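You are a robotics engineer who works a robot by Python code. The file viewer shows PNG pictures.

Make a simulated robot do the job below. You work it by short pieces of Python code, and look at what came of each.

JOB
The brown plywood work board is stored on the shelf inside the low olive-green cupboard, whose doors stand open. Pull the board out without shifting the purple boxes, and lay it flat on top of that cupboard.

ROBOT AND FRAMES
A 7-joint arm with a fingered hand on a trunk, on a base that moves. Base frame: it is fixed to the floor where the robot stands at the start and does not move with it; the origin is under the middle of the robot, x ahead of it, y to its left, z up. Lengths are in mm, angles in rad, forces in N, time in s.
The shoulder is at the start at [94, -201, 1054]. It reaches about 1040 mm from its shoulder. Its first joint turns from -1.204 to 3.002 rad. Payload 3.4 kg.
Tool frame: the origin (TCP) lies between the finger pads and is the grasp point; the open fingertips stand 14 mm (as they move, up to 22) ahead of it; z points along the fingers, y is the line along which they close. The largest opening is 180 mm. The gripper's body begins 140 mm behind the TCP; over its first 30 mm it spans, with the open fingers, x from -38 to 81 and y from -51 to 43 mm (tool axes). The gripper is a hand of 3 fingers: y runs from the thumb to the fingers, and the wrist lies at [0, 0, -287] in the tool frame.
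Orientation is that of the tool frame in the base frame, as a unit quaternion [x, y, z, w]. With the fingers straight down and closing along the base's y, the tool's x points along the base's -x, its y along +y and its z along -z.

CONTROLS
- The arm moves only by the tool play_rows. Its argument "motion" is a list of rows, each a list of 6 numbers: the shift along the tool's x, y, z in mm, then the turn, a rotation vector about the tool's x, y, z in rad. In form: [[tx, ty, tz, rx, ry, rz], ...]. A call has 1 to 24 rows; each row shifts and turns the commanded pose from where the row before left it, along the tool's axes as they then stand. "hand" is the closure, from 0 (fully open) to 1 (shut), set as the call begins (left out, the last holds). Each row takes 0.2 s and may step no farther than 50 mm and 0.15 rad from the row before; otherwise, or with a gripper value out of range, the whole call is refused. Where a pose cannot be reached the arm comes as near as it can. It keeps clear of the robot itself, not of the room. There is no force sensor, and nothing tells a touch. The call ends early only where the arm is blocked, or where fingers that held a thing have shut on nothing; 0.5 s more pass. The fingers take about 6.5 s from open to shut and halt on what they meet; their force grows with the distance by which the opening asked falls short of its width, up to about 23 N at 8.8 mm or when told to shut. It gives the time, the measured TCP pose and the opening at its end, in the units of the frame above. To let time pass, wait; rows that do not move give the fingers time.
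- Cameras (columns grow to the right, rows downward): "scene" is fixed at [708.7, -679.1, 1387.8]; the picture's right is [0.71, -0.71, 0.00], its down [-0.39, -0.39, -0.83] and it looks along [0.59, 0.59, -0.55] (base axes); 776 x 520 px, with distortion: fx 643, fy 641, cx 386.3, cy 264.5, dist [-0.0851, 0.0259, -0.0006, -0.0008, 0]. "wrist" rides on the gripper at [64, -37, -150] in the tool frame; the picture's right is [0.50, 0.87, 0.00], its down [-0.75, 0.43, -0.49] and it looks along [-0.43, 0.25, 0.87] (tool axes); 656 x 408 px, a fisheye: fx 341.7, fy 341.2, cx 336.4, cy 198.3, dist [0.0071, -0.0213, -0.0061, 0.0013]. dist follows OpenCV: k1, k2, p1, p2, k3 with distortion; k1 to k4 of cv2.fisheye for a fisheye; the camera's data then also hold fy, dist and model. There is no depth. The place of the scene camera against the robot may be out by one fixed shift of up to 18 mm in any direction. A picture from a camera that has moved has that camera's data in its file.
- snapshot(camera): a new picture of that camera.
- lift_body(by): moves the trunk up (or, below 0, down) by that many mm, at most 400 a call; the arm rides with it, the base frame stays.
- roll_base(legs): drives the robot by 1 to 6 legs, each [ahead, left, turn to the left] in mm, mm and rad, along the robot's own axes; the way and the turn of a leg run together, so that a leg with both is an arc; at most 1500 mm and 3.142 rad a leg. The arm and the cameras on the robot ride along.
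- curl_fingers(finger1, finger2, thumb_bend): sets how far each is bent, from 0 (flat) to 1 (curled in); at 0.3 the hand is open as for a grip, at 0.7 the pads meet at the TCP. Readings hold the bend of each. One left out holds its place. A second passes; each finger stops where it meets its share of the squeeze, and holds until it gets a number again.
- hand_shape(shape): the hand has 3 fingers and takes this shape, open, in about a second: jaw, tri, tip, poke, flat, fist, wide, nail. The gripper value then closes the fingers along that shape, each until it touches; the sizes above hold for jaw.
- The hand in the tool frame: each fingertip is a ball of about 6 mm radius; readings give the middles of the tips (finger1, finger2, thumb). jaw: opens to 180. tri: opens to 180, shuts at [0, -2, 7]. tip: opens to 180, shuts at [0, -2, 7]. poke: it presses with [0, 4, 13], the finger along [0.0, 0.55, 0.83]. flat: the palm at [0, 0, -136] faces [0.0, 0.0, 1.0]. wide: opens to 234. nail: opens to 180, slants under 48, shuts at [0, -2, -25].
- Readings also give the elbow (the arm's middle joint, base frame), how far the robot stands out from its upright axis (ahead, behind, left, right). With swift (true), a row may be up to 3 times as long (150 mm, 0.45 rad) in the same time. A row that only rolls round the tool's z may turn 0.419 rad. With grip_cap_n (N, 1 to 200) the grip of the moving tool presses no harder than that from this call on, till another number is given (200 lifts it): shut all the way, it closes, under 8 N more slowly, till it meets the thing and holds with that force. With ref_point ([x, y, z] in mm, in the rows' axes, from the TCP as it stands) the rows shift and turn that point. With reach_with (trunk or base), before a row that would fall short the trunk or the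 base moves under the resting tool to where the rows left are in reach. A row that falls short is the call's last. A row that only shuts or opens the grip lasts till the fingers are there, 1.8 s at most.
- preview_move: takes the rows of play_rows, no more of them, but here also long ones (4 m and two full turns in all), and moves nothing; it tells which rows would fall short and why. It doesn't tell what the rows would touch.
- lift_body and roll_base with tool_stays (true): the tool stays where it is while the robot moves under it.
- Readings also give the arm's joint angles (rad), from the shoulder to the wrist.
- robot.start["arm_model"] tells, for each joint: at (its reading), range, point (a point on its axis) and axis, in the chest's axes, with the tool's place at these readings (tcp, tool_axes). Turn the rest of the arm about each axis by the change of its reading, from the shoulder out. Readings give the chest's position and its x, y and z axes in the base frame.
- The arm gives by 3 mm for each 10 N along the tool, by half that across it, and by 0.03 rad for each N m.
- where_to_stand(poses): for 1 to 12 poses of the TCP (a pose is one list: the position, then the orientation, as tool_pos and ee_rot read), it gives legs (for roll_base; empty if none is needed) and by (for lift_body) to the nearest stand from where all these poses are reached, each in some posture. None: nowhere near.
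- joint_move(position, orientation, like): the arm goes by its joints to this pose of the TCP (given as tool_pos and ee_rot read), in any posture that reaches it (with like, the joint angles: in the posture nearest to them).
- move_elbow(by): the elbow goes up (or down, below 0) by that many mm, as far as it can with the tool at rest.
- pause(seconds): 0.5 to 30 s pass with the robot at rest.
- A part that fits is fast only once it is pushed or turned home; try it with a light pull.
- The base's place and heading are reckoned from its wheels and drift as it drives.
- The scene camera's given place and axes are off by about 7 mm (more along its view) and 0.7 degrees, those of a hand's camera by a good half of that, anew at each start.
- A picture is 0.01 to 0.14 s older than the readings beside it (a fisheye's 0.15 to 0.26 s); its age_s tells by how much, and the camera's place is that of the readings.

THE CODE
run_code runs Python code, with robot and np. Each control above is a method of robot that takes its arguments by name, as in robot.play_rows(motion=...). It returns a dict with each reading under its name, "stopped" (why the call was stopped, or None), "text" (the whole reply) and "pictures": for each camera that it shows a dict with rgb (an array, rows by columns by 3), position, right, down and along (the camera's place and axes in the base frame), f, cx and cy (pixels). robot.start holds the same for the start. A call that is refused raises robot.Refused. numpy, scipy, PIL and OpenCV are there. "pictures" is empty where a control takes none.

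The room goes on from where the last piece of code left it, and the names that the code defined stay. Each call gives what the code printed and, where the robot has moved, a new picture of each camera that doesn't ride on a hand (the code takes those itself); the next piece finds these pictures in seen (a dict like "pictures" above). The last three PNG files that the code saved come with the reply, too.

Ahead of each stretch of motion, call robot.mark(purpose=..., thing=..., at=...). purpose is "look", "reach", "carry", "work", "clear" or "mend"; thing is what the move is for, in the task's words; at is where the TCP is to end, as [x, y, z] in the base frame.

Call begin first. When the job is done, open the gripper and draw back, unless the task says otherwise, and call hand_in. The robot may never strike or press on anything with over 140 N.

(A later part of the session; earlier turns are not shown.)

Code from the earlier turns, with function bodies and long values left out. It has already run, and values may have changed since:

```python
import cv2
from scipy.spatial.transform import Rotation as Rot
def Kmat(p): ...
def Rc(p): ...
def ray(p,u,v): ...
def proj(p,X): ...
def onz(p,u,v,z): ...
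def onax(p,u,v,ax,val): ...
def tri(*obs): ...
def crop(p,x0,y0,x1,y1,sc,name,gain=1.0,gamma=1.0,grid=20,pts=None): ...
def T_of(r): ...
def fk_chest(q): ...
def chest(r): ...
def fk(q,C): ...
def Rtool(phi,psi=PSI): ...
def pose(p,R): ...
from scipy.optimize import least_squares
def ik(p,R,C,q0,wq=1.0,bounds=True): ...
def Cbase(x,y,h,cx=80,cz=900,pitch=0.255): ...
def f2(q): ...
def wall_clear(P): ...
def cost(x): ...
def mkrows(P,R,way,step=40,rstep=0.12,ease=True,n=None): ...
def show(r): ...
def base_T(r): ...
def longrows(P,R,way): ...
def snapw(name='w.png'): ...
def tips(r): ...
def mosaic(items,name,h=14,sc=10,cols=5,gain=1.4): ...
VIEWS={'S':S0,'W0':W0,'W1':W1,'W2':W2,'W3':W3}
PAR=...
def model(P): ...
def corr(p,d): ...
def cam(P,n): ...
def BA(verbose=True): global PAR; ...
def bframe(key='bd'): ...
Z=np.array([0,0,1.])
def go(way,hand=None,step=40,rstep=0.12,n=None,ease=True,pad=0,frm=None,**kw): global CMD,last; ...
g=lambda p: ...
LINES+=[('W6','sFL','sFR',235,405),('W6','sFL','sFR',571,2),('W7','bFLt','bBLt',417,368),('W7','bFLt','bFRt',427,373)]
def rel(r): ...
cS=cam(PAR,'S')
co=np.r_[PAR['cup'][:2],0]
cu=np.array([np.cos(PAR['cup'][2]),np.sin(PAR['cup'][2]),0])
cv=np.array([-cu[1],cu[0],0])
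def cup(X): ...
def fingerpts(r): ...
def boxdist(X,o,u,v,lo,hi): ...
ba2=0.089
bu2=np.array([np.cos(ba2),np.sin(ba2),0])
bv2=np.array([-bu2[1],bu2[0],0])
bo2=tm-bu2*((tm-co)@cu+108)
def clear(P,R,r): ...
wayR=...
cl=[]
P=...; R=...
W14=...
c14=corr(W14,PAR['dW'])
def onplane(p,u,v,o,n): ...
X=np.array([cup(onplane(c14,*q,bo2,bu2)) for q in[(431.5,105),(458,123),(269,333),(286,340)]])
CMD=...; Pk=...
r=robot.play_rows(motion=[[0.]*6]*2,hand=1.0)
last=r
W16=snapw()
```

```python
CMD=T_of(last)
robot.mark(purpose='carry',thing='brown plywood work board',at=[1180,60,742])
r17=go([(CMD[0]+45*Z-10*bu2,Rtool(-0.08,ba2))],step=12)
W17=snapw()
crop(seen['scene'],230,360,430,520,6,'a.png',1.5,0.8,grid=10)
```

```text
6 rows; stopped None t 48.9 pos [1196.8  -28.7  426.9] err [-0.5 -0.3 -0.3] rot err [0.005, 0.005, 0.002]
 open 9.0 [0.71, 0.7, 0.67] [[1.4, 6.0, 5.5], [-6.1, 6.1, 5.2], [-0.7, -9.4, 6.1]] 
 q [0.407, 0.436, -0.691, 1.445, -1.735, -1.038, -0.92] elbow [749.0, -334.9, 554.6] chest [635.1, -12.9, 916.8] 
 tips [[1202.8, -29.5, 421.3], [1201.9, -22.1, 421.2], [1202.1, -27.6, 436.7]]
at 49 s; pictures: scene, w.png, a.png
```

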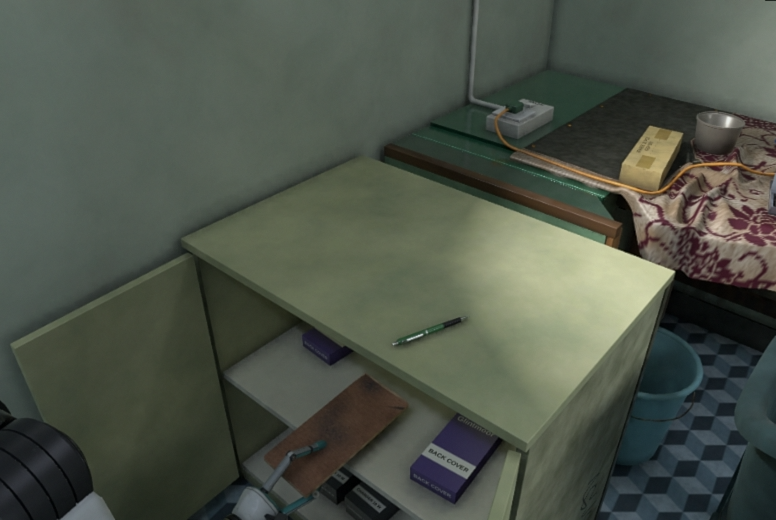

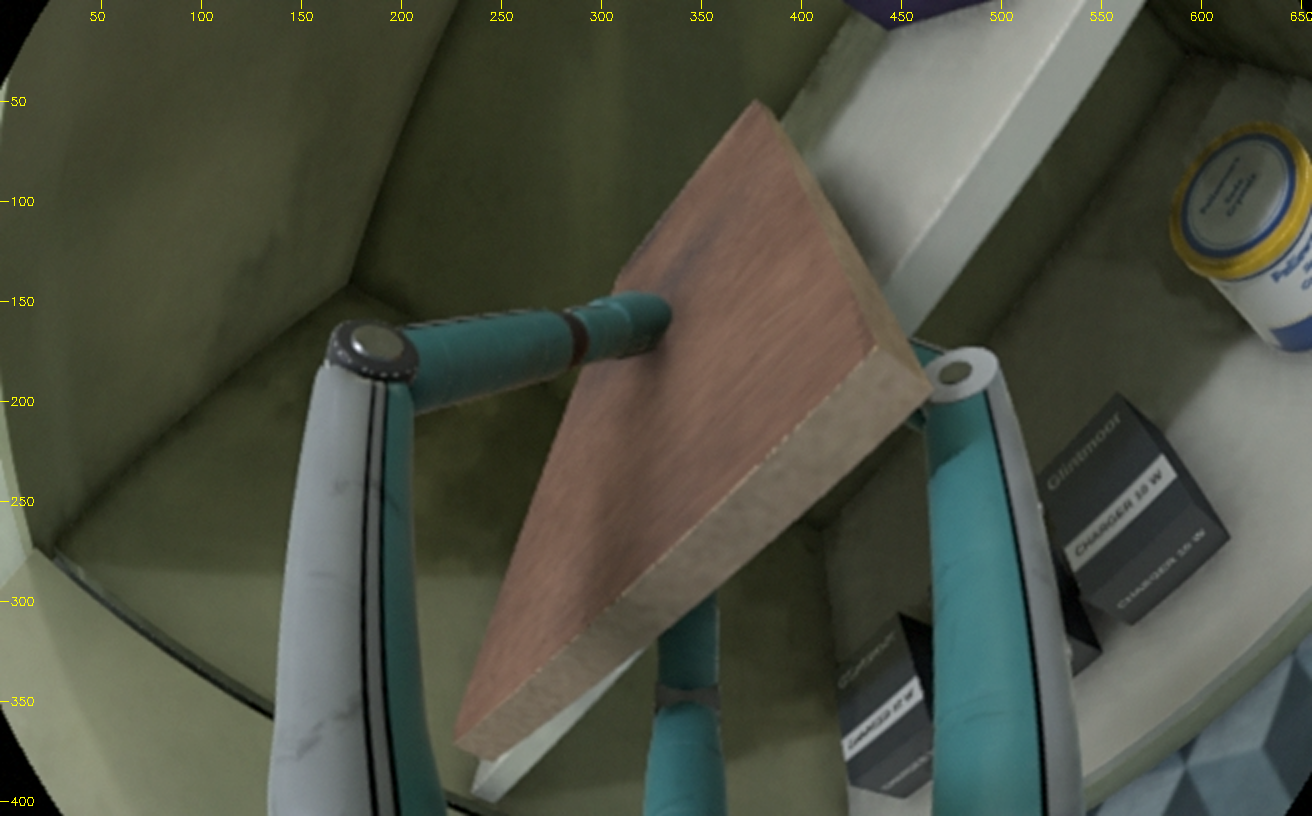

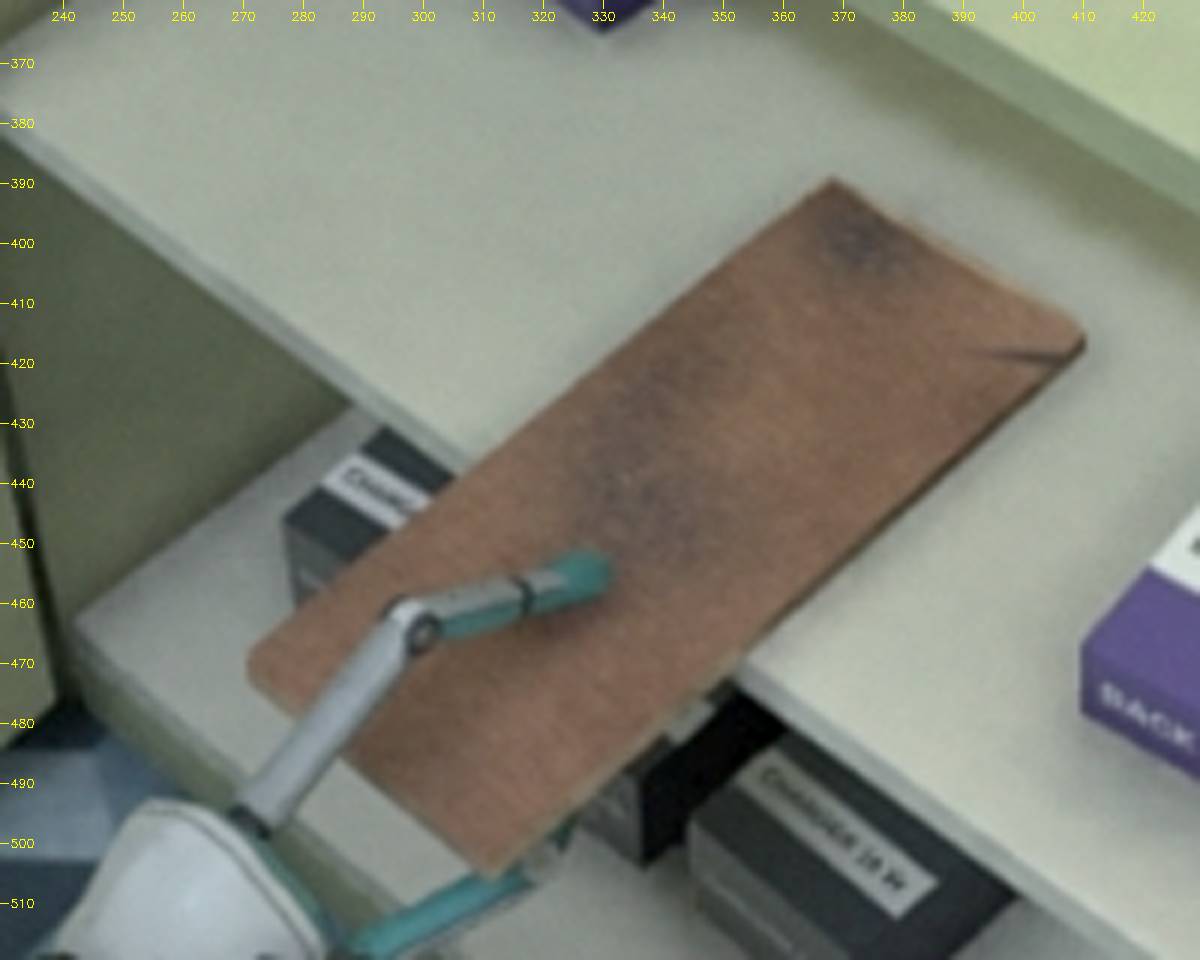

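```python
S17=seen['scene']
BW,BL,BT=114.6,281,9.2
BC={'FRt':[0,-BW/2,BT/2],'FRb':[0,-BW/2,-BT/2],'FLt':[1,BW/2-2,BT/2],'FLb':[1,BW/2-2,-BT/2],'BRt':[BL,-BW/2,BT/2],'BLt':[BL,BW/2,BT/2],'BRb':[BL,-BW/2,-BT/2],'BLb':[BL,BW/2,-BT/2]}
def fitboard(obs,r):
    P,R=T_of(r)
    def f(x):
        Rb=Rot.from_euler('ZYX',x[3:]).as_matrix();return np.concatenate([(proj(c,x[:3]+Rb@BC[k])[0]-[u,v])/(1 if c['model']!='fisheye' else 2) for c,k,u,v in obs])
    o=least_squares(f,np.r_[P-86*R[:,2],np.arctan2(R[1,2],R[0,2]),0,0],x_scale=[1,1,1,.01,.01,.01]);x=o.x;Rb=Rot.from_euler('ZYX',x[3:]).as_matrix()
    print('near centre',x[:3],'yaw,pitch(down+),roll(left up+)',np.round(x[3:],3).tolist(),'res',np.abs(o.fun).max().round(1))
    print('tips in board frame',((tips(r)-x[:3])@Rb).round(1).tolist());print({k:cup(x[:3]+Rb@BC[k]).round().tolist() for k in('FRb','FLb','BRb','BLb')})
    return x[:3],Rb
c16=corr(W16,PAR['dW']);c17=corr(W17,PAR['dW'])
B17=fitboard([(c17,'FRt',437,172),(c17,'FRb',466,195),(c17,'FLt',227,371),(c17,'FLb',245,380),(c17,'BRt',378,48),(c17,'BLt',309,137),(cS,'BLt',366,374),(cS,'BRt',409,404)],r17)
crop(S17,230,360,430,520,6,'a.png',1.5,0.8,grid=10,pts=proj(cS,[B17[0]+B17[1]@BC[k] for k in BC]))
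W17b=snapw()
```

```text
near centre [1106.8  -26.1  427.7] yaw,pitch(down+),roll(left up+) [0.048, -0.024, 0.113] res 2.3
tips in board frame [[95.6, -8.9, -7.7], [94.9, -1.5, -8.6], [95.3, -5.2, 7.4]]
{'FRb': [-123.0, -41.0, 417.0], 'FLb': [-121.0, 71.0, 429.0], 'BRb': [158.0, -43.0, 423.0], 'BLb': [159.0, 71.0, 436.0]}
at 49 s; pictures: a.png, w.png
```

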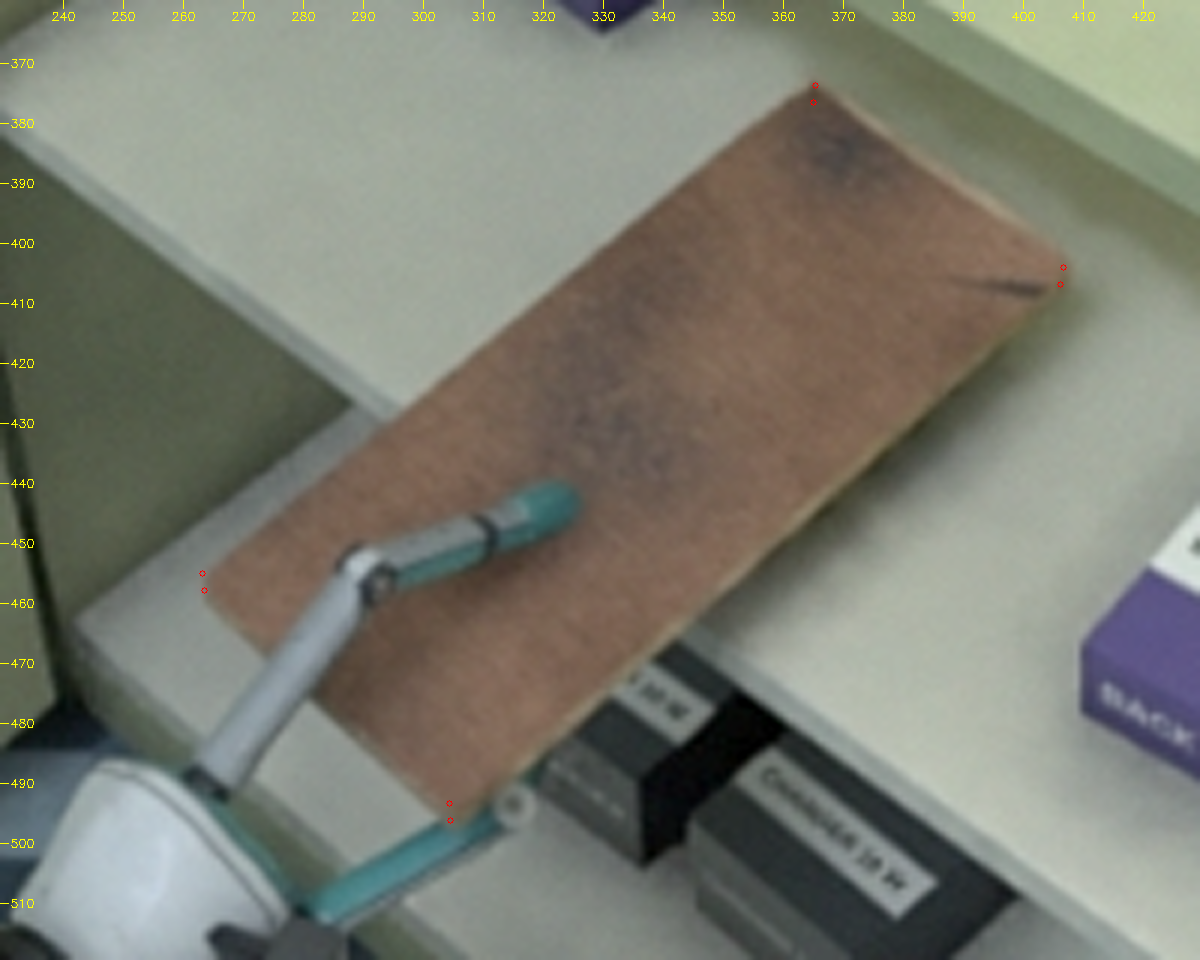

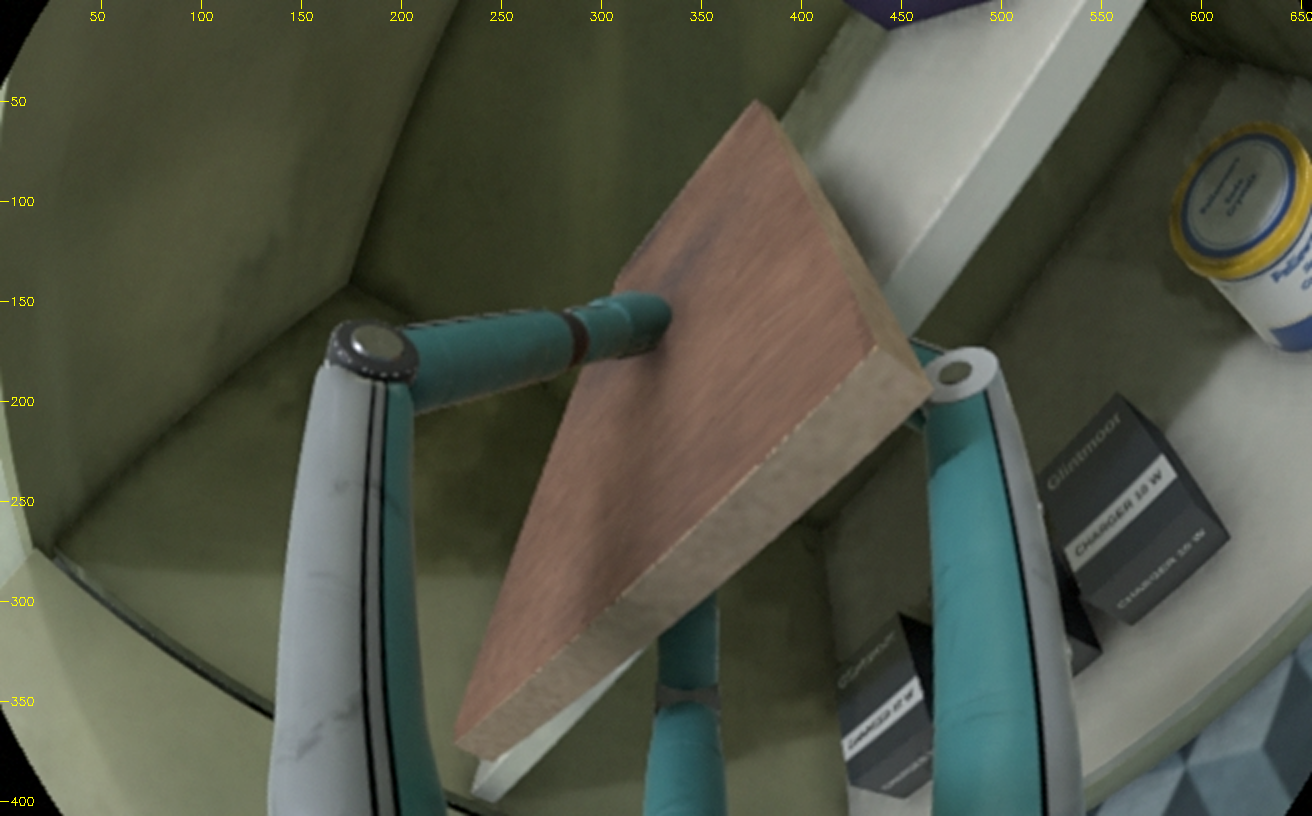

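```python
CMD=T_of(last)
Rc_=Rot.from_rotvec(-0.105*cu).as_matrix()@CMD[1]
def cw(u,v,z): return co+u*cu+v*cv+z*Z
print(cup(CMD[0]))
r18=go([(cw(-150,12,455),Rot.from_rotvec(-0.06*cu).as_matrix()@CMD[1]),(cw(-225,18,495),Rc_),(cw(-245,22,545),Rc_)],step=22)
if r18: W18=snapw()
```

```text
[-33.1   8.1 426.9]
14 rows; stopped None t 52.1 pos [985.  -27.  542.9] err [ 0.5 -0.1 -2.1] rot err [0.002, -0.002, 0.003]
 open 9.0 [0.71, 0.7, 0.67] [[0.0, 5.9, 6.0], [-6.0, 5.3, 4.6], [-0.7, -9.4, 6.1]] 
 q [-0.012, 0.469, -0.803, 1.977, -1.876, -1.225, -1.33] elbow [615.0, -394.5, 594.8] chest [634.4, -12.1, 918.0] 
 tips [[991.4, -26.9, 537.5], [989.4, -21.1, 537.4], [990.2, -24.8, 552.6]]
at 52 s; pictures: scene, w.png
```

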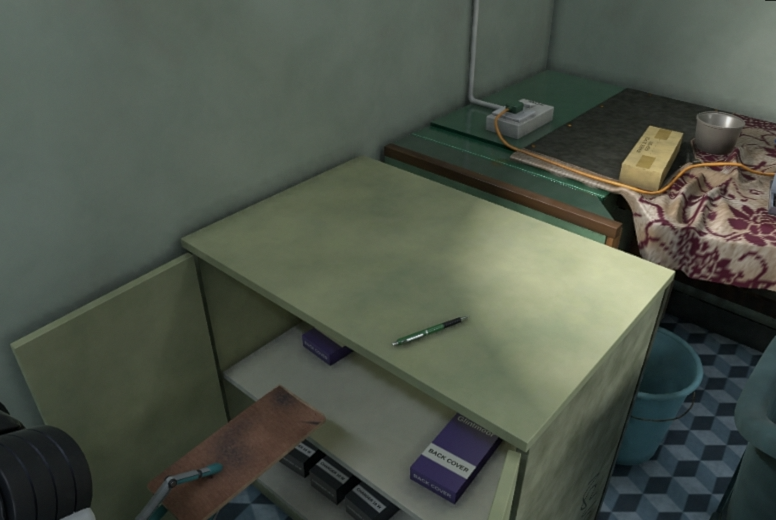

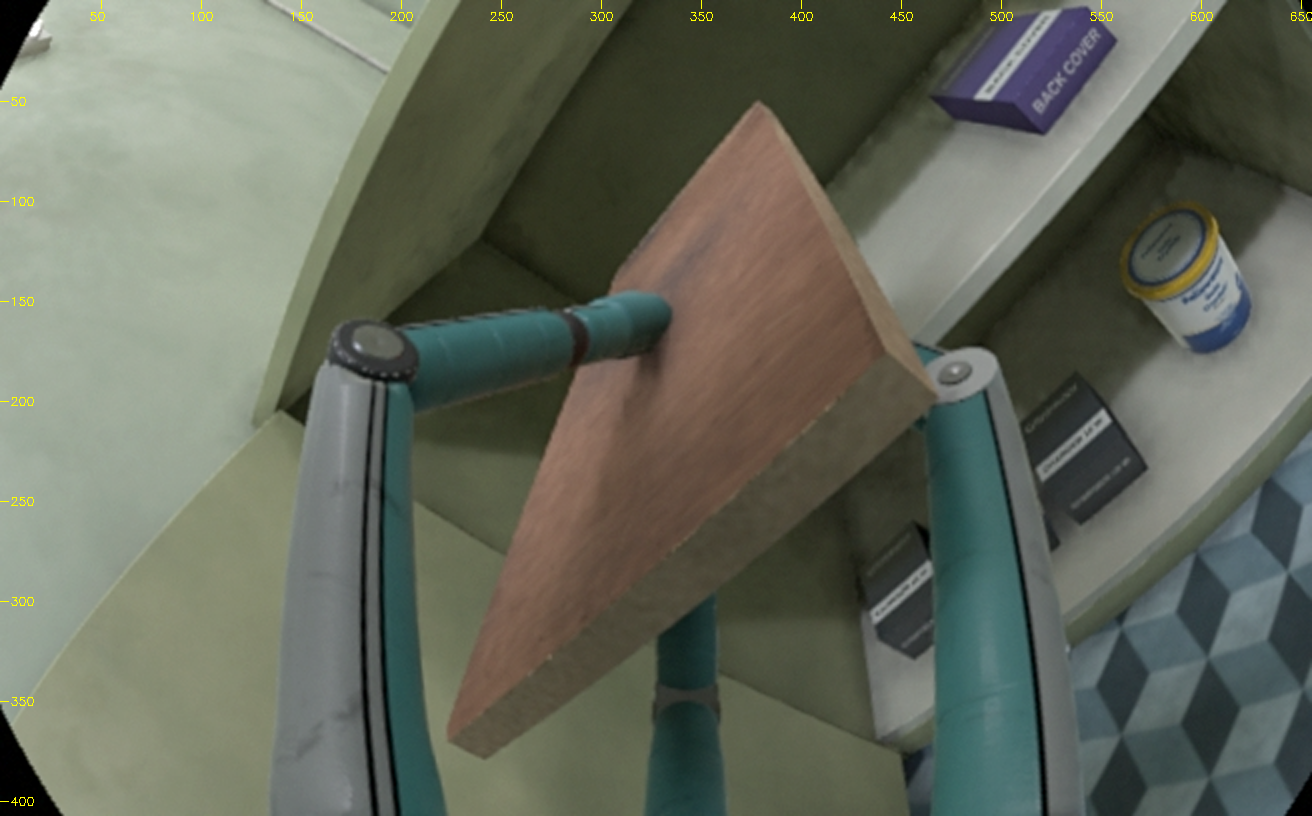

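```python
c18=corr(W18,PAR['dW'])
B18=fitboard([(c18,'FRt',442,172),(c18,'FRb',470,197),(c18,'FLt',222.5,369),(c18,'FLb',243,379),(c18,'BRt',379,49),(c18,'BLt',308,137),(cS,'BLt',280,384),(cS,'BRt',326,418)],r18)
far=max(cup(B18[0]+B18[1]@BC[k])[0] for k in BC);print('far end u',far)
if far<-42:
    r=robot.lift_body(by=240);last=r;show(r);r19=r
    W19=snapw()
```

```text
near centre [896.5 -26.2 543.8] yaw,pitch(down+),roll(left up+) [0.06, -0.026, 0.038] res 2.1
tips in board frame [[94.5, -6.7, -8.6], [92.9, -0.8, -8.8], [93.8, -4.0, 6.5]]
{'FRb': [-332.0, -29.0, 537.0], 'FLb': [-332.0, 83.0, 541.0], 'BRb': [-52.0, -29.0, 544.0], 'BLb': [-52.0, 86.0, 549.0]}
far end u -51.533438969420196
stopped None
clock 55.7
tool_pos [984.6, -26.8, 783.2]
ee_rot [0.527, -0.431, 0.519, -0.517]
opening 9.0
bend [0.71, 0.7, 0.67]
fingertips [[0.0, 5.9, 6.0], [-6.0, 5.3, 4.6], [-0.7, -9.4, 6.1]]
joint angles [-0.276, 0.309, -0.625, 1.866, -1.787, -0.972, -1.388]
elbow [533.2, -365.8, 800.9]
robot x, y, heading [487.9, -61.9, 0.349]
trunk travel left (down, up) [-264.0, 278.0]
stands out [496.0, 279.0, 259.0, 379.0]
chest position [518.6, -54.5, 1156.7]
at 56 s; pictures: scene, w.png
```

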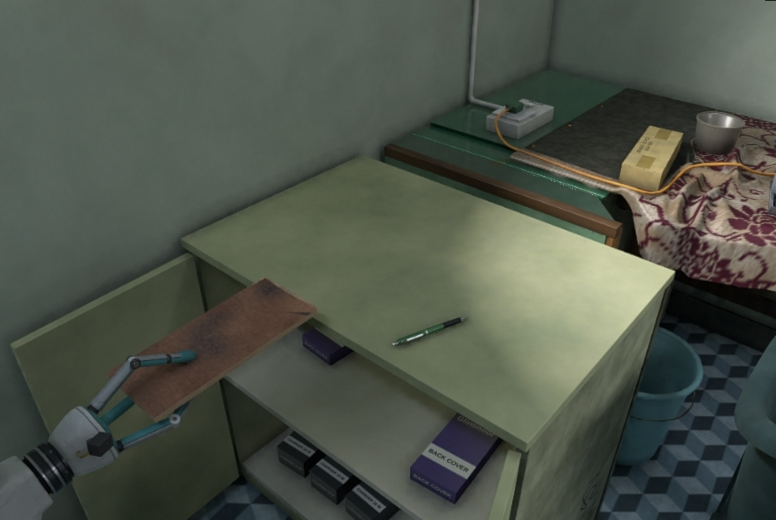

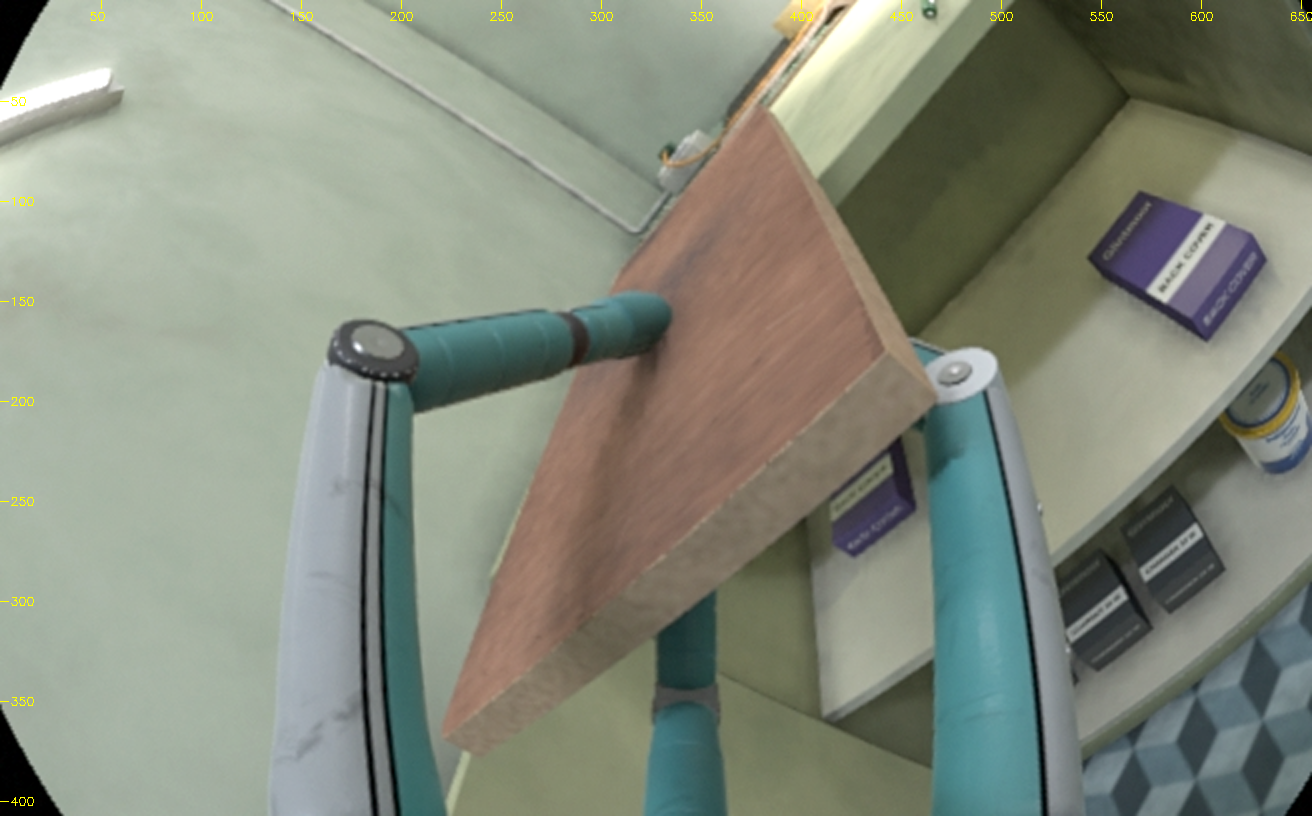

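```python
S19=seen['scene']
CMD=T_of(last)
Rp=Rot.from_rotvec(-0.035*cu).as_matrix()@CMD[1]
r20=go([(cw(-100,45,778),Rp),(cw(-45,50,760),Rp)],step=22)
if r20: W20=snapw()
```

```text
12 rows; stopped None t 58.7 pos [1182.7   12.1  760.1] err [ 0.2 -0.4  0.1] rot err [0.003, 0.003, 0.003]
 open 9.0 [0.71, 0.7, 0.67] [[0.0, 5.9, 6.0], [-7.1, 5.7, 5.6], [-0.7, -9.4, 6.1]] 
 q [0.141, 0.227, -0.522, 1.463, -1.656, -0.782, -1.358] elbow [669.8, -286.3, 775.1] chest [520.0, -54.6, 1156.9] 
 tips [[1189.1, 12.0, 754.7], [1188.1, 19.0, 753.9], [1187.9, 14.6, 769.7]]
at 59 s; pictures: scene, w.png
```

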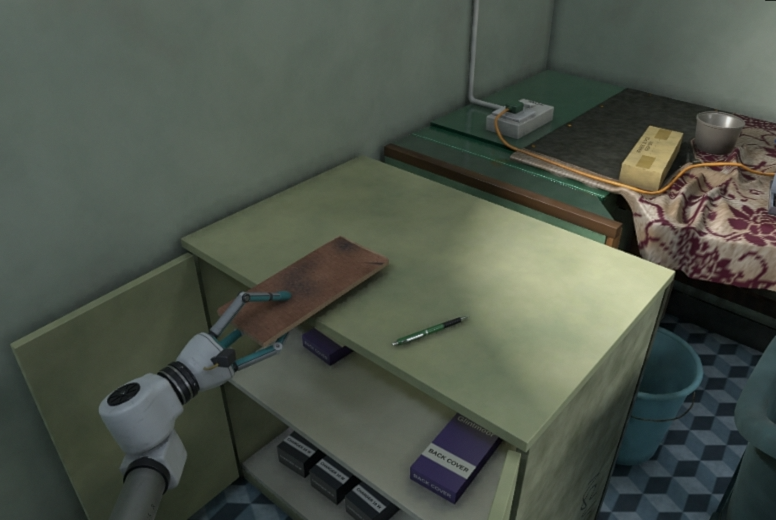

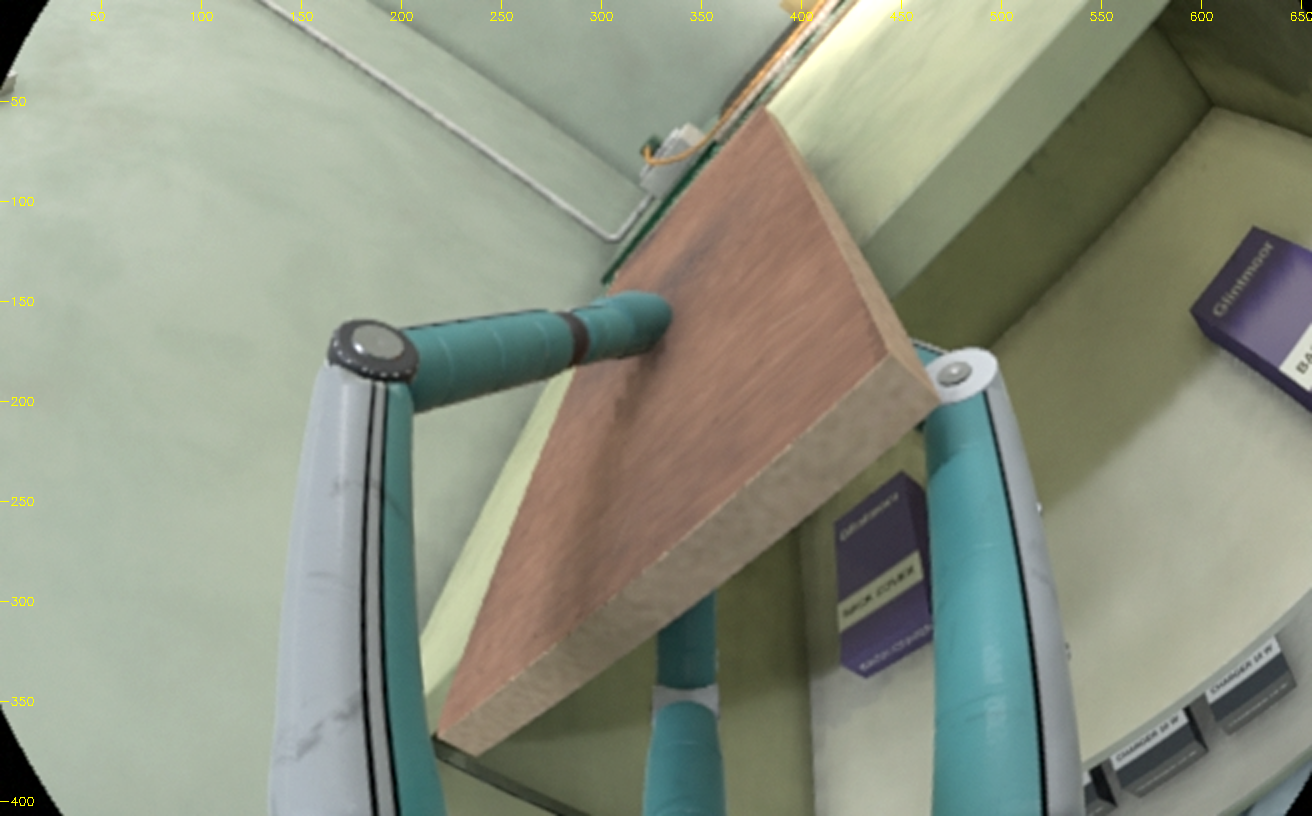

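```python
S20=seen['scene']
for n,W in(('W18',W18),('W19',W19),('W20',W20)): VIEWS[n]=W;PAR['n'+n]=np.zeros(6)
def edgepts(n,a,b,vs,half=6):
    M=model(PAR);c=cam(PAR,n);g=cv2.GaussianBlur(VIEWS[n]['rgb'].astype(np.float32).mean(2),(0,0),0.8);out=[]
    from scipy.ndimage import map_coordinates as mc
    for v in vs:
        t=0.5-v/np.linalg.norm(M[a]-M[b]);X=M[a]+(M[b]-M[a])*t;p0=proj(c,X)[0];d=proj(c,X+(M[b]-M[a])*0.002)[0]-p0;d/=np.linalg.norm(d);nn=np.array([-d[1],d[0]])
        ss=np.arange(-half,half+.01,.25);pr=np.mean([mc(g,[(p0+k*d+ss[:,None]*nn)[:,1],(p0+k*d+ss[:,None]*nn)[:,0]],order=3) for k in range(-3,4)],0)
        i=np.abs(np.gradient(pr)).argmax();q=p0+ss[i]*nn;out.append((n,a,b,q[0],q[1]));print(n,a,v,p0,ss[i])
    return out
new=edgepts('W20','tFL','tFR',[-20,-50])+edgepts('W20','tFLb','tFRb',[-20,-50])+edgepts('W19','tFL','tFR',[-50,-100])+edgepts('W19','tFLb','tFRb',[-50,-100])+edgepts('W18','tFL','tFR',[100,200,300],4)+edgepts('W18','tFLb','tFRb',[100,200,300],4)
LINES+=new
BA()
cS=cam(PAR,'S');co=np.r_[PAR['cup'][:2],0];cu=np.array([np.cos(PAR['cup'][2]),np.sin(PAR['cup'][2]),0]);cv=np.array([-cu[1],cu[0],0])
c20=cam(PAR,'W20')
B20=fitboard([(c20,'FRt',443,176.5),(c20,'FRb',471,201),(c20,'FLt',218,367),(c20,'FLb',238,378),(c20,'BRt',383,52),(c20,'BLt',308,137),(cS,'BLt',340,235.5),(cS,'BRt',390,259)],r20)
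crop(S20,200,220,400,380,6,'a.png',1.3,0.8,grid=10,pts=proj(cS,[B20[0]+B20[1]@BC[k] for k in BC]+list(tips(r20))))
print(cup(tips(r20)))
```

```text
W20 tFL -20 [464.9  93.7] -5.25
W20 tFL -50 [501.1  54.7] -5.5
W20 tFLb -20 [484.  112.8] -1.75
W20 tFLb -50 [519.4  75.1] -1.5
W19 tFL -50 [429.4  67.3] -1.5
W19 tFL -100 [457.7  34. ] -1.75
W19 tFLb -50 [440.   76.3] 0.75
W19 tFLb -100 [468.1  43.5] 0.5
W18 tFL 100 [186.3  54.5] -1.25
W18 tFL 200 [156.6 119.9] -0.75
W18 tFL 300 [136.3 174.4] -0.25
W18 tFLb 100 [196.   60.8] 0.0
W18 tFLb 200 [165.4 126. ] 0.5
W18 tFLb 300 [144.2 180.1] 0.75
rms 0.8
cup [1229.8, -34.993, 0.056] [0.806, 0.88, 0.002]
sh [378.197, 367.877, 16.181] [1.002, 1.041, 0.982]
top [738.016, -21.44, 503.108, 389.136, 17.608] [0.714, 0.918, 2.246, 1.267, 0.3]
bd [1352.725, -14.095, 0.087, 114.699, 278.931, 9.415] [0.809, 0.705, 0.002, 0.439, 1.402, 0.41]
lFR [1395.482, 172.607] [0.998, 1.069]
lFL [1395.829, 270.553] [1.22, 1.368]
rFR [1305.743, -268.629] [1.373, 1.059]
rFL [1290.072, -171.768] [1.335, 1.01]
dS [-0.42, -2.951, -7.175, -0.007, 0.008, 0.008] [2.96, 2.127, 2.945, 0.002, 0.002, 0.002]
dW [-2.075, 1.235, -4.349, -0.007, -0.0, -0.002] [0.528, 0.552, 1.051, 0.002, 0.001, 0.001]
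odo [-8.125, 0.219, -0.002] [2.31, 3.898, 0.003]
[('W2', 'lFR', [0.48, 1.05]), ('W3', 'tFLb', [1.74, 0.31]), ('W6', 'bFLb', [0.08, 1.84])]
near centre [1093.6   14.8  762.2] yaw,pitch(down+),roll(left up+) [0.055, -0.017, 0.027] res 3.3
tips in board frame [[95.1, -8.3, -9.0], [94.4, -1.3, -9.9], [94.3, -5.2, 6.0]]
{'FRb': [-133.0, 0.0, 756.0], 'FLb': [-132.0, 113.0, 759.0], 'BRb': [148.0, -0.0, 761.0], 'BLb': [148.0, 114.0, 764.0]}
[[-38.   49.2 754.7]
 [-38.7  56.2 753.9]
 [-39.1  51.8 769.7]]
at 59 s; pictures: a.png
```

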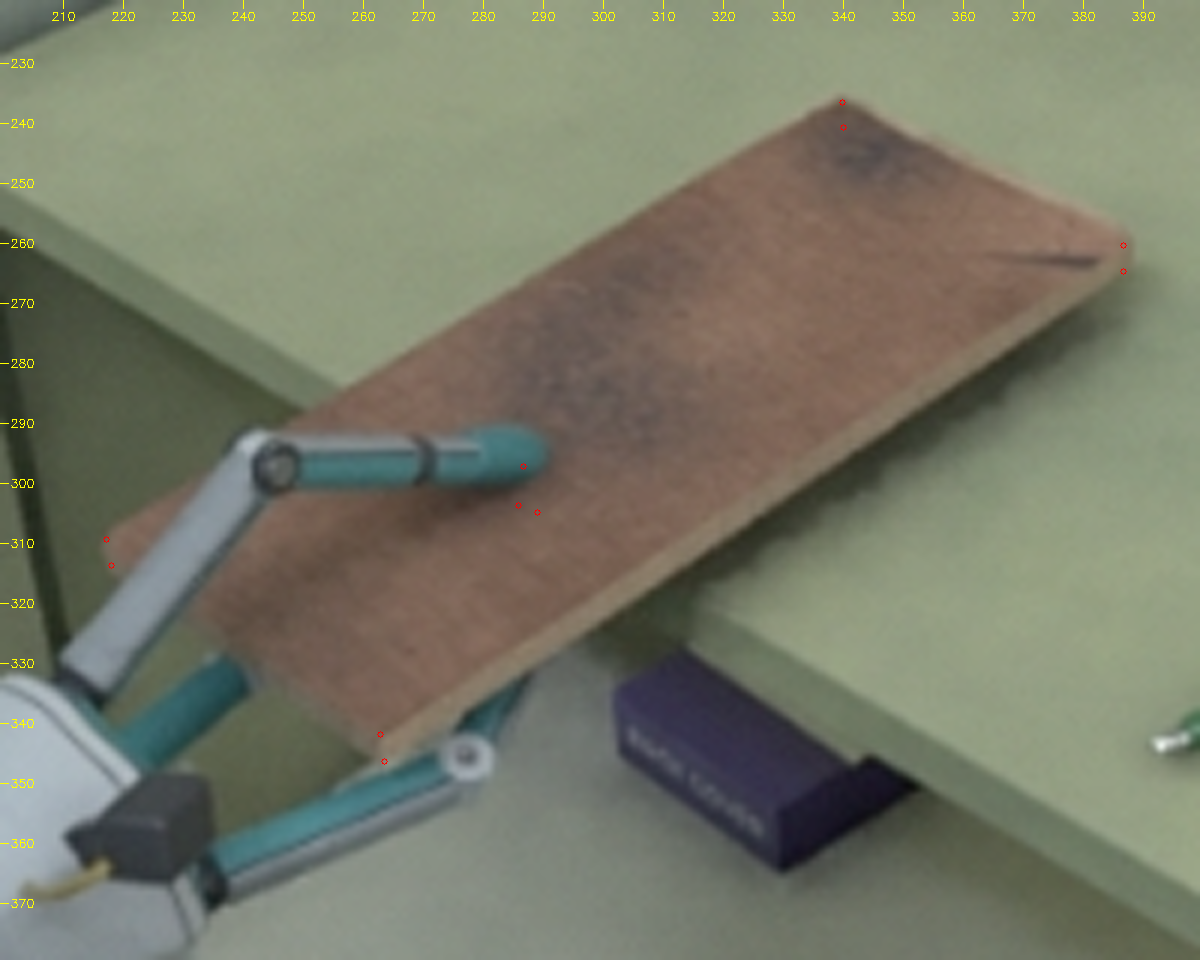

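```python
CMD=T_of(last)
Rp2=Rot.from_rotvec(-0.02*cu+0.022*cv).as_matrix()@CMD[1]
Pp2=CMD[0]+3*cu-20.7*Z
robot.mark(purpose='carry',thing='brown plywood work board',at=[float(v) for v in Pp2])
r21=go([(Pp2,Rp2)],n=5)
W21=snapw()
```

```text
5 rows; stopped None t 60.0 pos [1185.8   13.1  742. ] err [0.1 0.8 2.6] rot err [0.004, -0.009, -0.002]
 open 9.0 [0.71, 0.7, 0.67] [[0.0, 5.9, 6.0], [-7.1, 5.7, 5.6], [-0.7, -9.4, 6.1]] 
 q [0.154, 0.227, -0.531, 1.41, -1.672, -0.785, -1.332] elbow [670.3, -283.7, 778.4] chest [519.8, -54.7, 1156.9] 
 tips [[1192.2, 12.9, 736.5], [1191.1, 19.8, 735.6], [1191.1, 15.8, 751.5]]
at 60 s; pictures: scene, w.png
```

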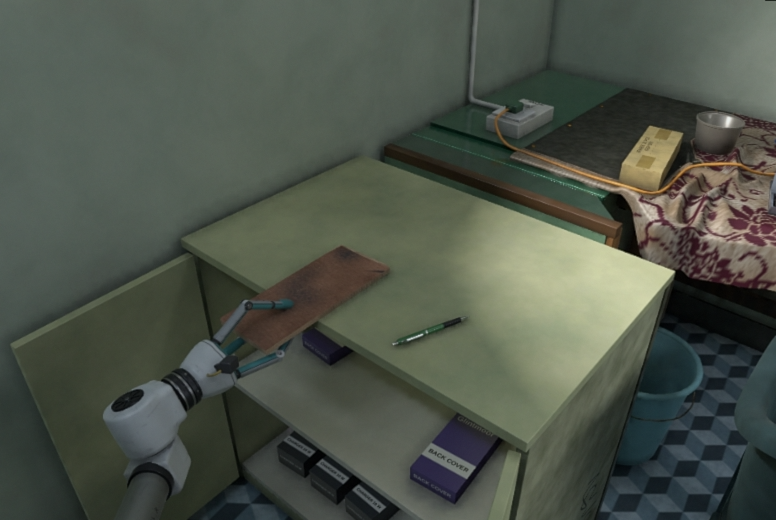

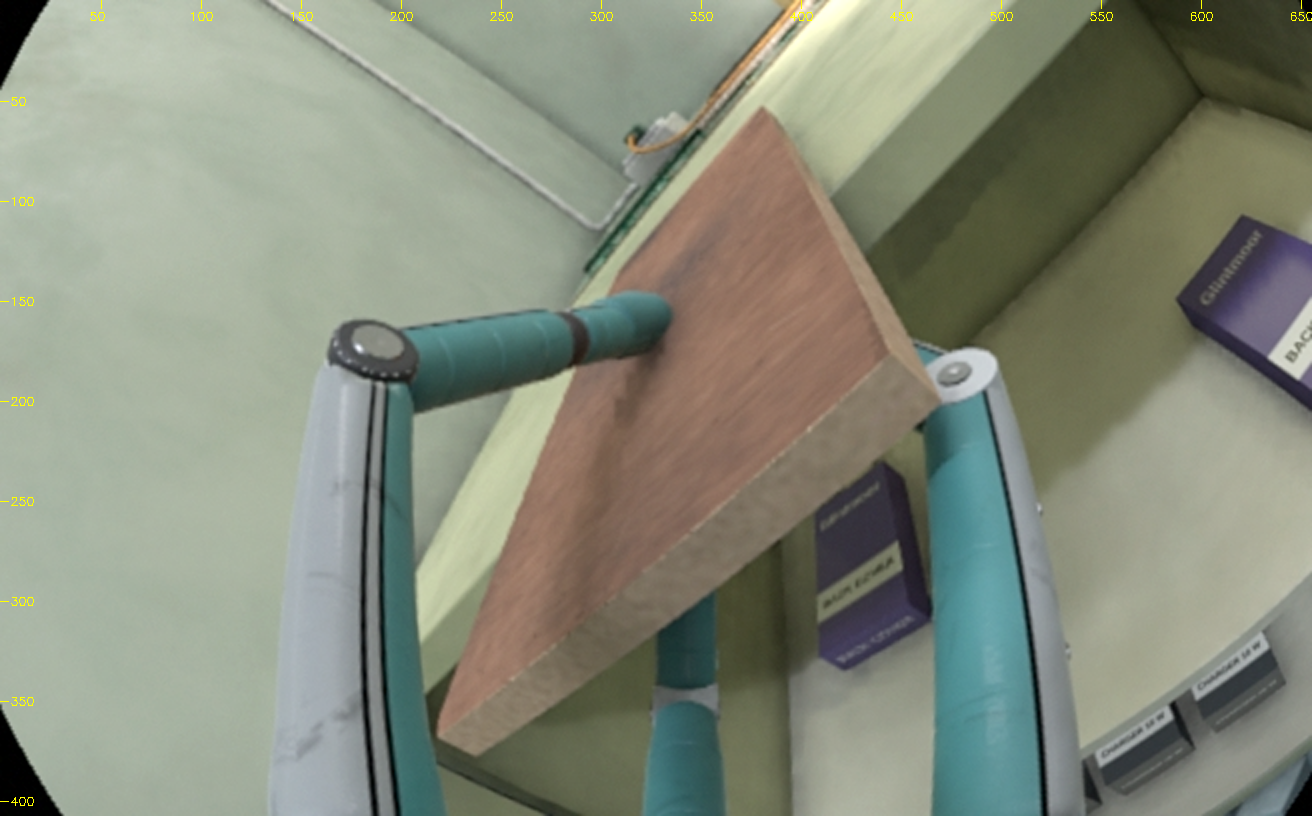

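```python
CMD=T_of(last)
robot.mark(purpose='clear',thing='brown plywood work board',at=[float(v) for v in cw(-150,55,745)])
r22=go([(CMD[0]-2*Z,CMD[1])],n=1,hand=0.55,pad=5)
W22=snapw()
```

```text
6 rows; stopped None t 61.6 pos [1186.    13.6  737.8] err [ 0.2  0.5 -2.2] rot err [0.0, 0.0, 0.0]
 open 80.6 [0.52, 0.52, 0.52] [[39.5, 24.0, 6.8], [-41.2, 24.0, 7.3], [-0.2, -46.4, 6.2]] 
 q [0.157, 0.227, -0.534, 1.4, -1.677, -0.789, -1.319] elbow [672.7, -284.5, 779.8] chest [519.7, -54.6, 1156.9] 
 tips [[1198.1, -28.0, 720.4], [1191.1, 51.5, 708.4], [1188.9, 21.1, 783.9]]
at 62 s; pictures: scene, w.png
```

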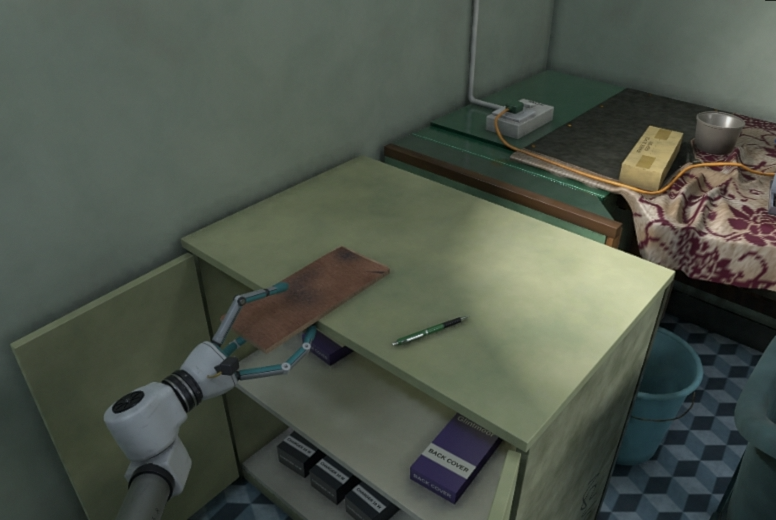

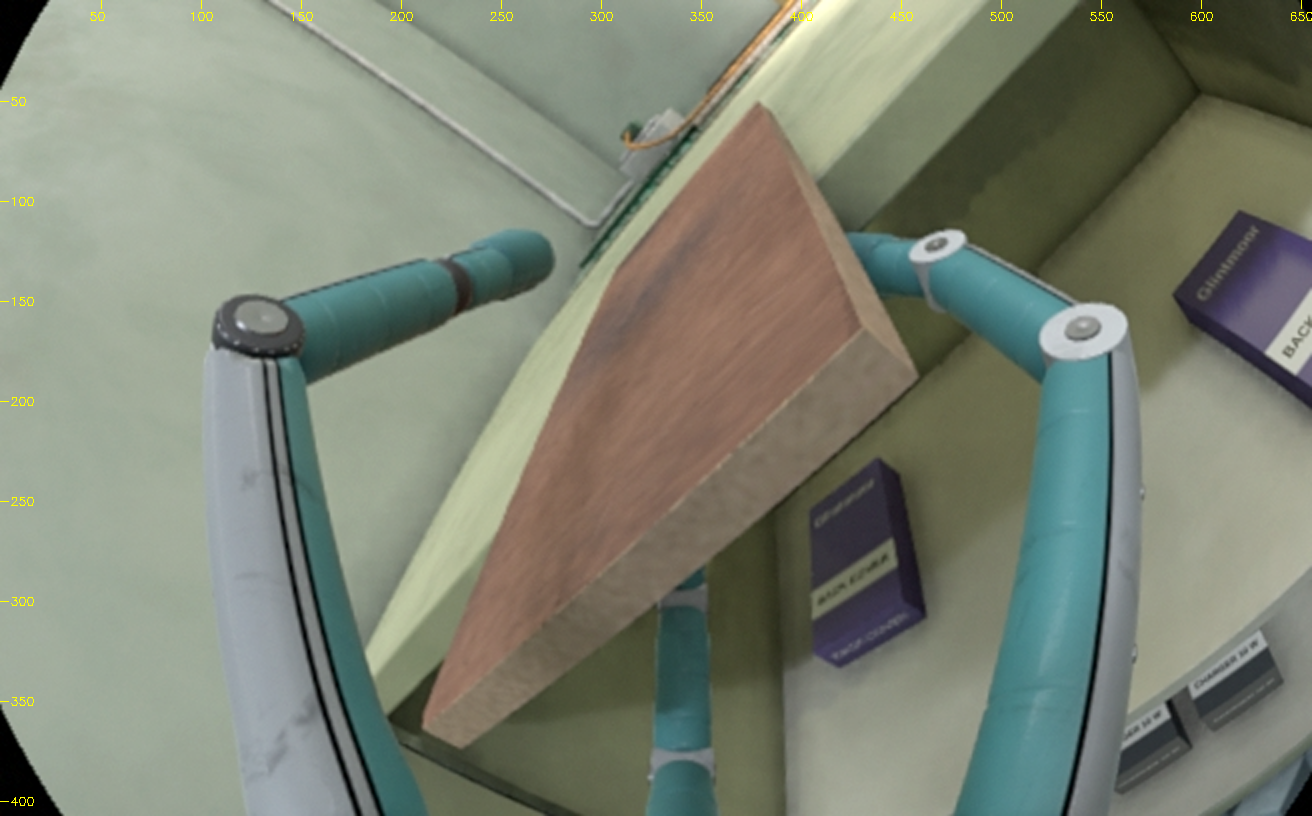

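```python
c22=corr(W22,PAR['dW']);S22=seen['scene']
B22=fitboard([(c22,'FRt',431,163),(c22,'FRb',459.5,187),(c22,'FLt',210,363),(c22,'FLb',231,374),(c22,'BRt',380,50),(c22,'BLt',307,135),(cS,'BLt',342,246),(cS,'BRt',391,268)],r22)
ba3=np.arctan2(B22[1][1,0],B22[1][0,0]);bu3=np.array([np.cos(ba3),np.sin(ba3),0]);bv3=np.array([-bu3[1],bu3[0],0]);bo3=B22[0]*[1,1,0];print(cup(bo3))
def clear3(P,R,r):
    F=fingerpts(r);X=P+F[:,:3]@R.T
    return (boxdist(X,bo3,bu3,bv3,np.array([0,-57.3,738]),np.array([281,57.3,747.3]))-F[:,3]).min(),(boxdist(X,co,cu,cv,np.array([-21.5,-389,720.4]),np.array([503,389,738]))-F[:,3]).min()
CMD=T_of(last);psi=PAR['cup'][2];vc=cup(bo3)[1]
wayP=[(cw(-132,vc-2,738),Rtool(0.06,psi)),(cw(-152,vc,750),Rtool(0.18,psi)),(cw(-147,vc,768.5),Rtool(0.3,psi))]
P,R=CMD;cl=[]
for x in mkrows(P,R,wayP,18,0.06):
    P=P+R@x[:3];R=R@Rot.from_rotvec(x[3:]).as_matrix();cl.append(clear3(P,R,47))
print(np.array(cl).T)
if np.min(cl)>6:
    robot.mark(purpose='reach',thing='brown plywood work board',at=[float(v) for v in wayP[-1][0]])
    r23=go(wayP,step=18,rstep=0.06);print(cup(tips(r23)))
    W23=snapw()
```

```text
near centre [1096.6   15.   744.3] yaw,pitch(down+),roll(left up+) [0.055, 0.001, 0.0] res 3.2
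tips in board frame [[99.0, -48.6, -23.8], [96.4, 31.2, -35.8], [92.5, 1.0, 39.7]]
{'FRb': [-130.0, 0.0, 740.0], 'FLb': [-129.0, 113.0, 740.0], 'BRb': [151.0, -0.0, 739.0], 'BLb': [151.0, 114.0, 739.0]}
[-130.2   57.4    0. ]
[[ 10.4  11.4  12.6  13.9  15.1  16.2  16.4  15.8  15.4  13.3  11.6  10. ]
 [ 10.1  25.4  44.4  61.6  77.   90.7 103.3 115.5 121.  121.6 120.3 118.9]]
12 rows; stopped None t 64.6 pos [1079.7   14.3  769.5] err [-0.1  0.2  1. ] rot err [-0.006, 0.004, 0.003]
 open 80.8 [0.52, 0.52, 0.52] [[39.5, 24.0, 6.8], [-41.2, 24.0, 7.3], [-0.2, -46.4, 6.2]] 
 q [-0.099, 0.003, -0.517, 1.922, -1.133, -0.908, -2.059] elbow [550.1, -237.9, 771.5] chest [518.9, -54.4, 1156.4] 
 tips [[1081.3, -25.3, 744.8], [1077.1, 55.3, 744.2], [1099.5, 15.9, 811.9]]
[[-147.7   17.9  744.8]
 [-147.5   98.6  744.2]
 [-127.3   58.1  811.9]]
at 65 s; pictures: scene, w.png
```

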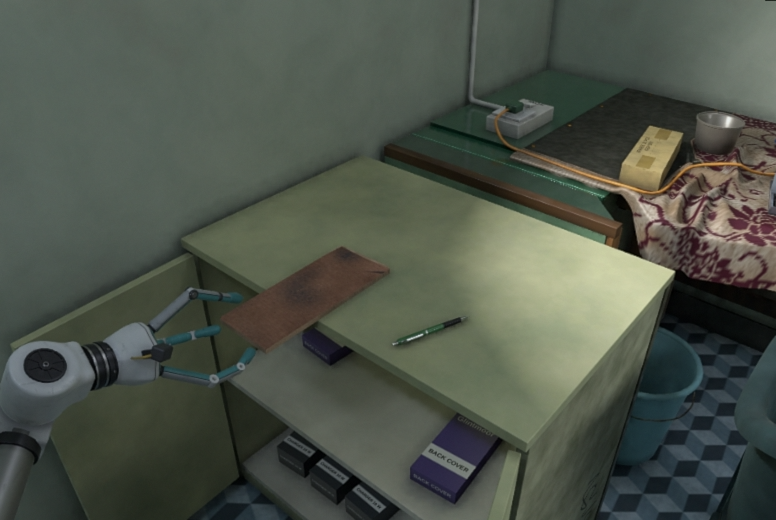

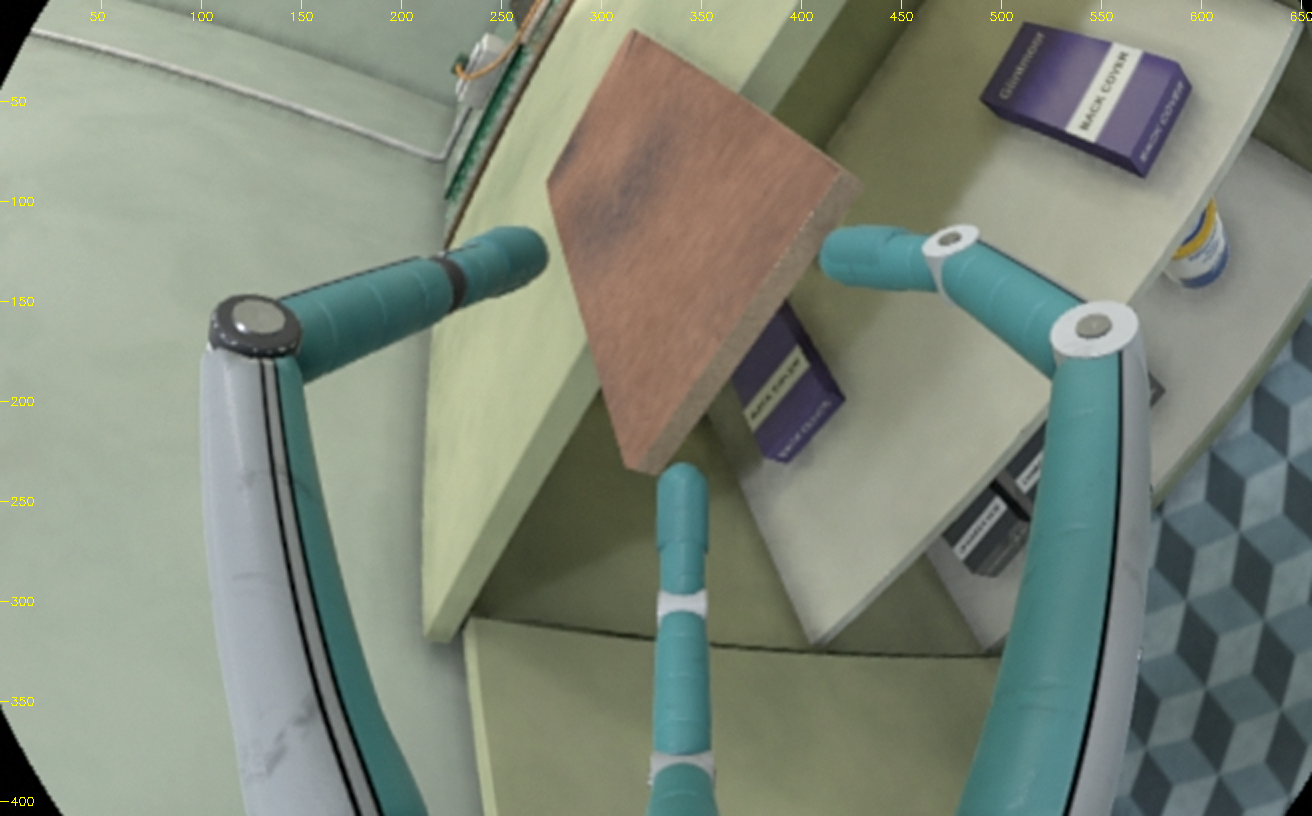

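```python
CMD=T_of(last);Rq=Rtool(0.3,psi)
robot.mark(purpose='work',thing='brown plywood work board',at=[float(v) for v in cw(5,vc,772)])
r24=go([(cw(-42,vc,770),Rq)],step=15);print(cup(tips(r24)))
W24=snapw()
```

```text
10 rows; stopped None t 67.0 pos [1184.9   18.5  769.8] err [ 0.2 -1.4 -0.2] rot err [0.002, -0.004, 0.002]
 open 80.9 [0.52, 0.52, 0.52] [[41.0, 23.1, 6.6], [-41.2, 24.0, 7.3], [-0.2, -46.4, 6.2]] 
 q [0.127, 0.007, -0.422, 1.731, -0.977, -0.853, -2.101] elbow [633.0, -212.7, 771.0] chest [519.6, -54.2, 1157.7] 
 tips [[1186.8, -22.4, 745.7], [1182.5, 59.7, 744.8], [1204.3, 19.8, 812.4]]
[[-42.2  14.9 745.7]
 [-41.9  97.1 744.8]
 [-22.4  56.1 812.4]]
at 67 s; pictures: scene, w.png
```

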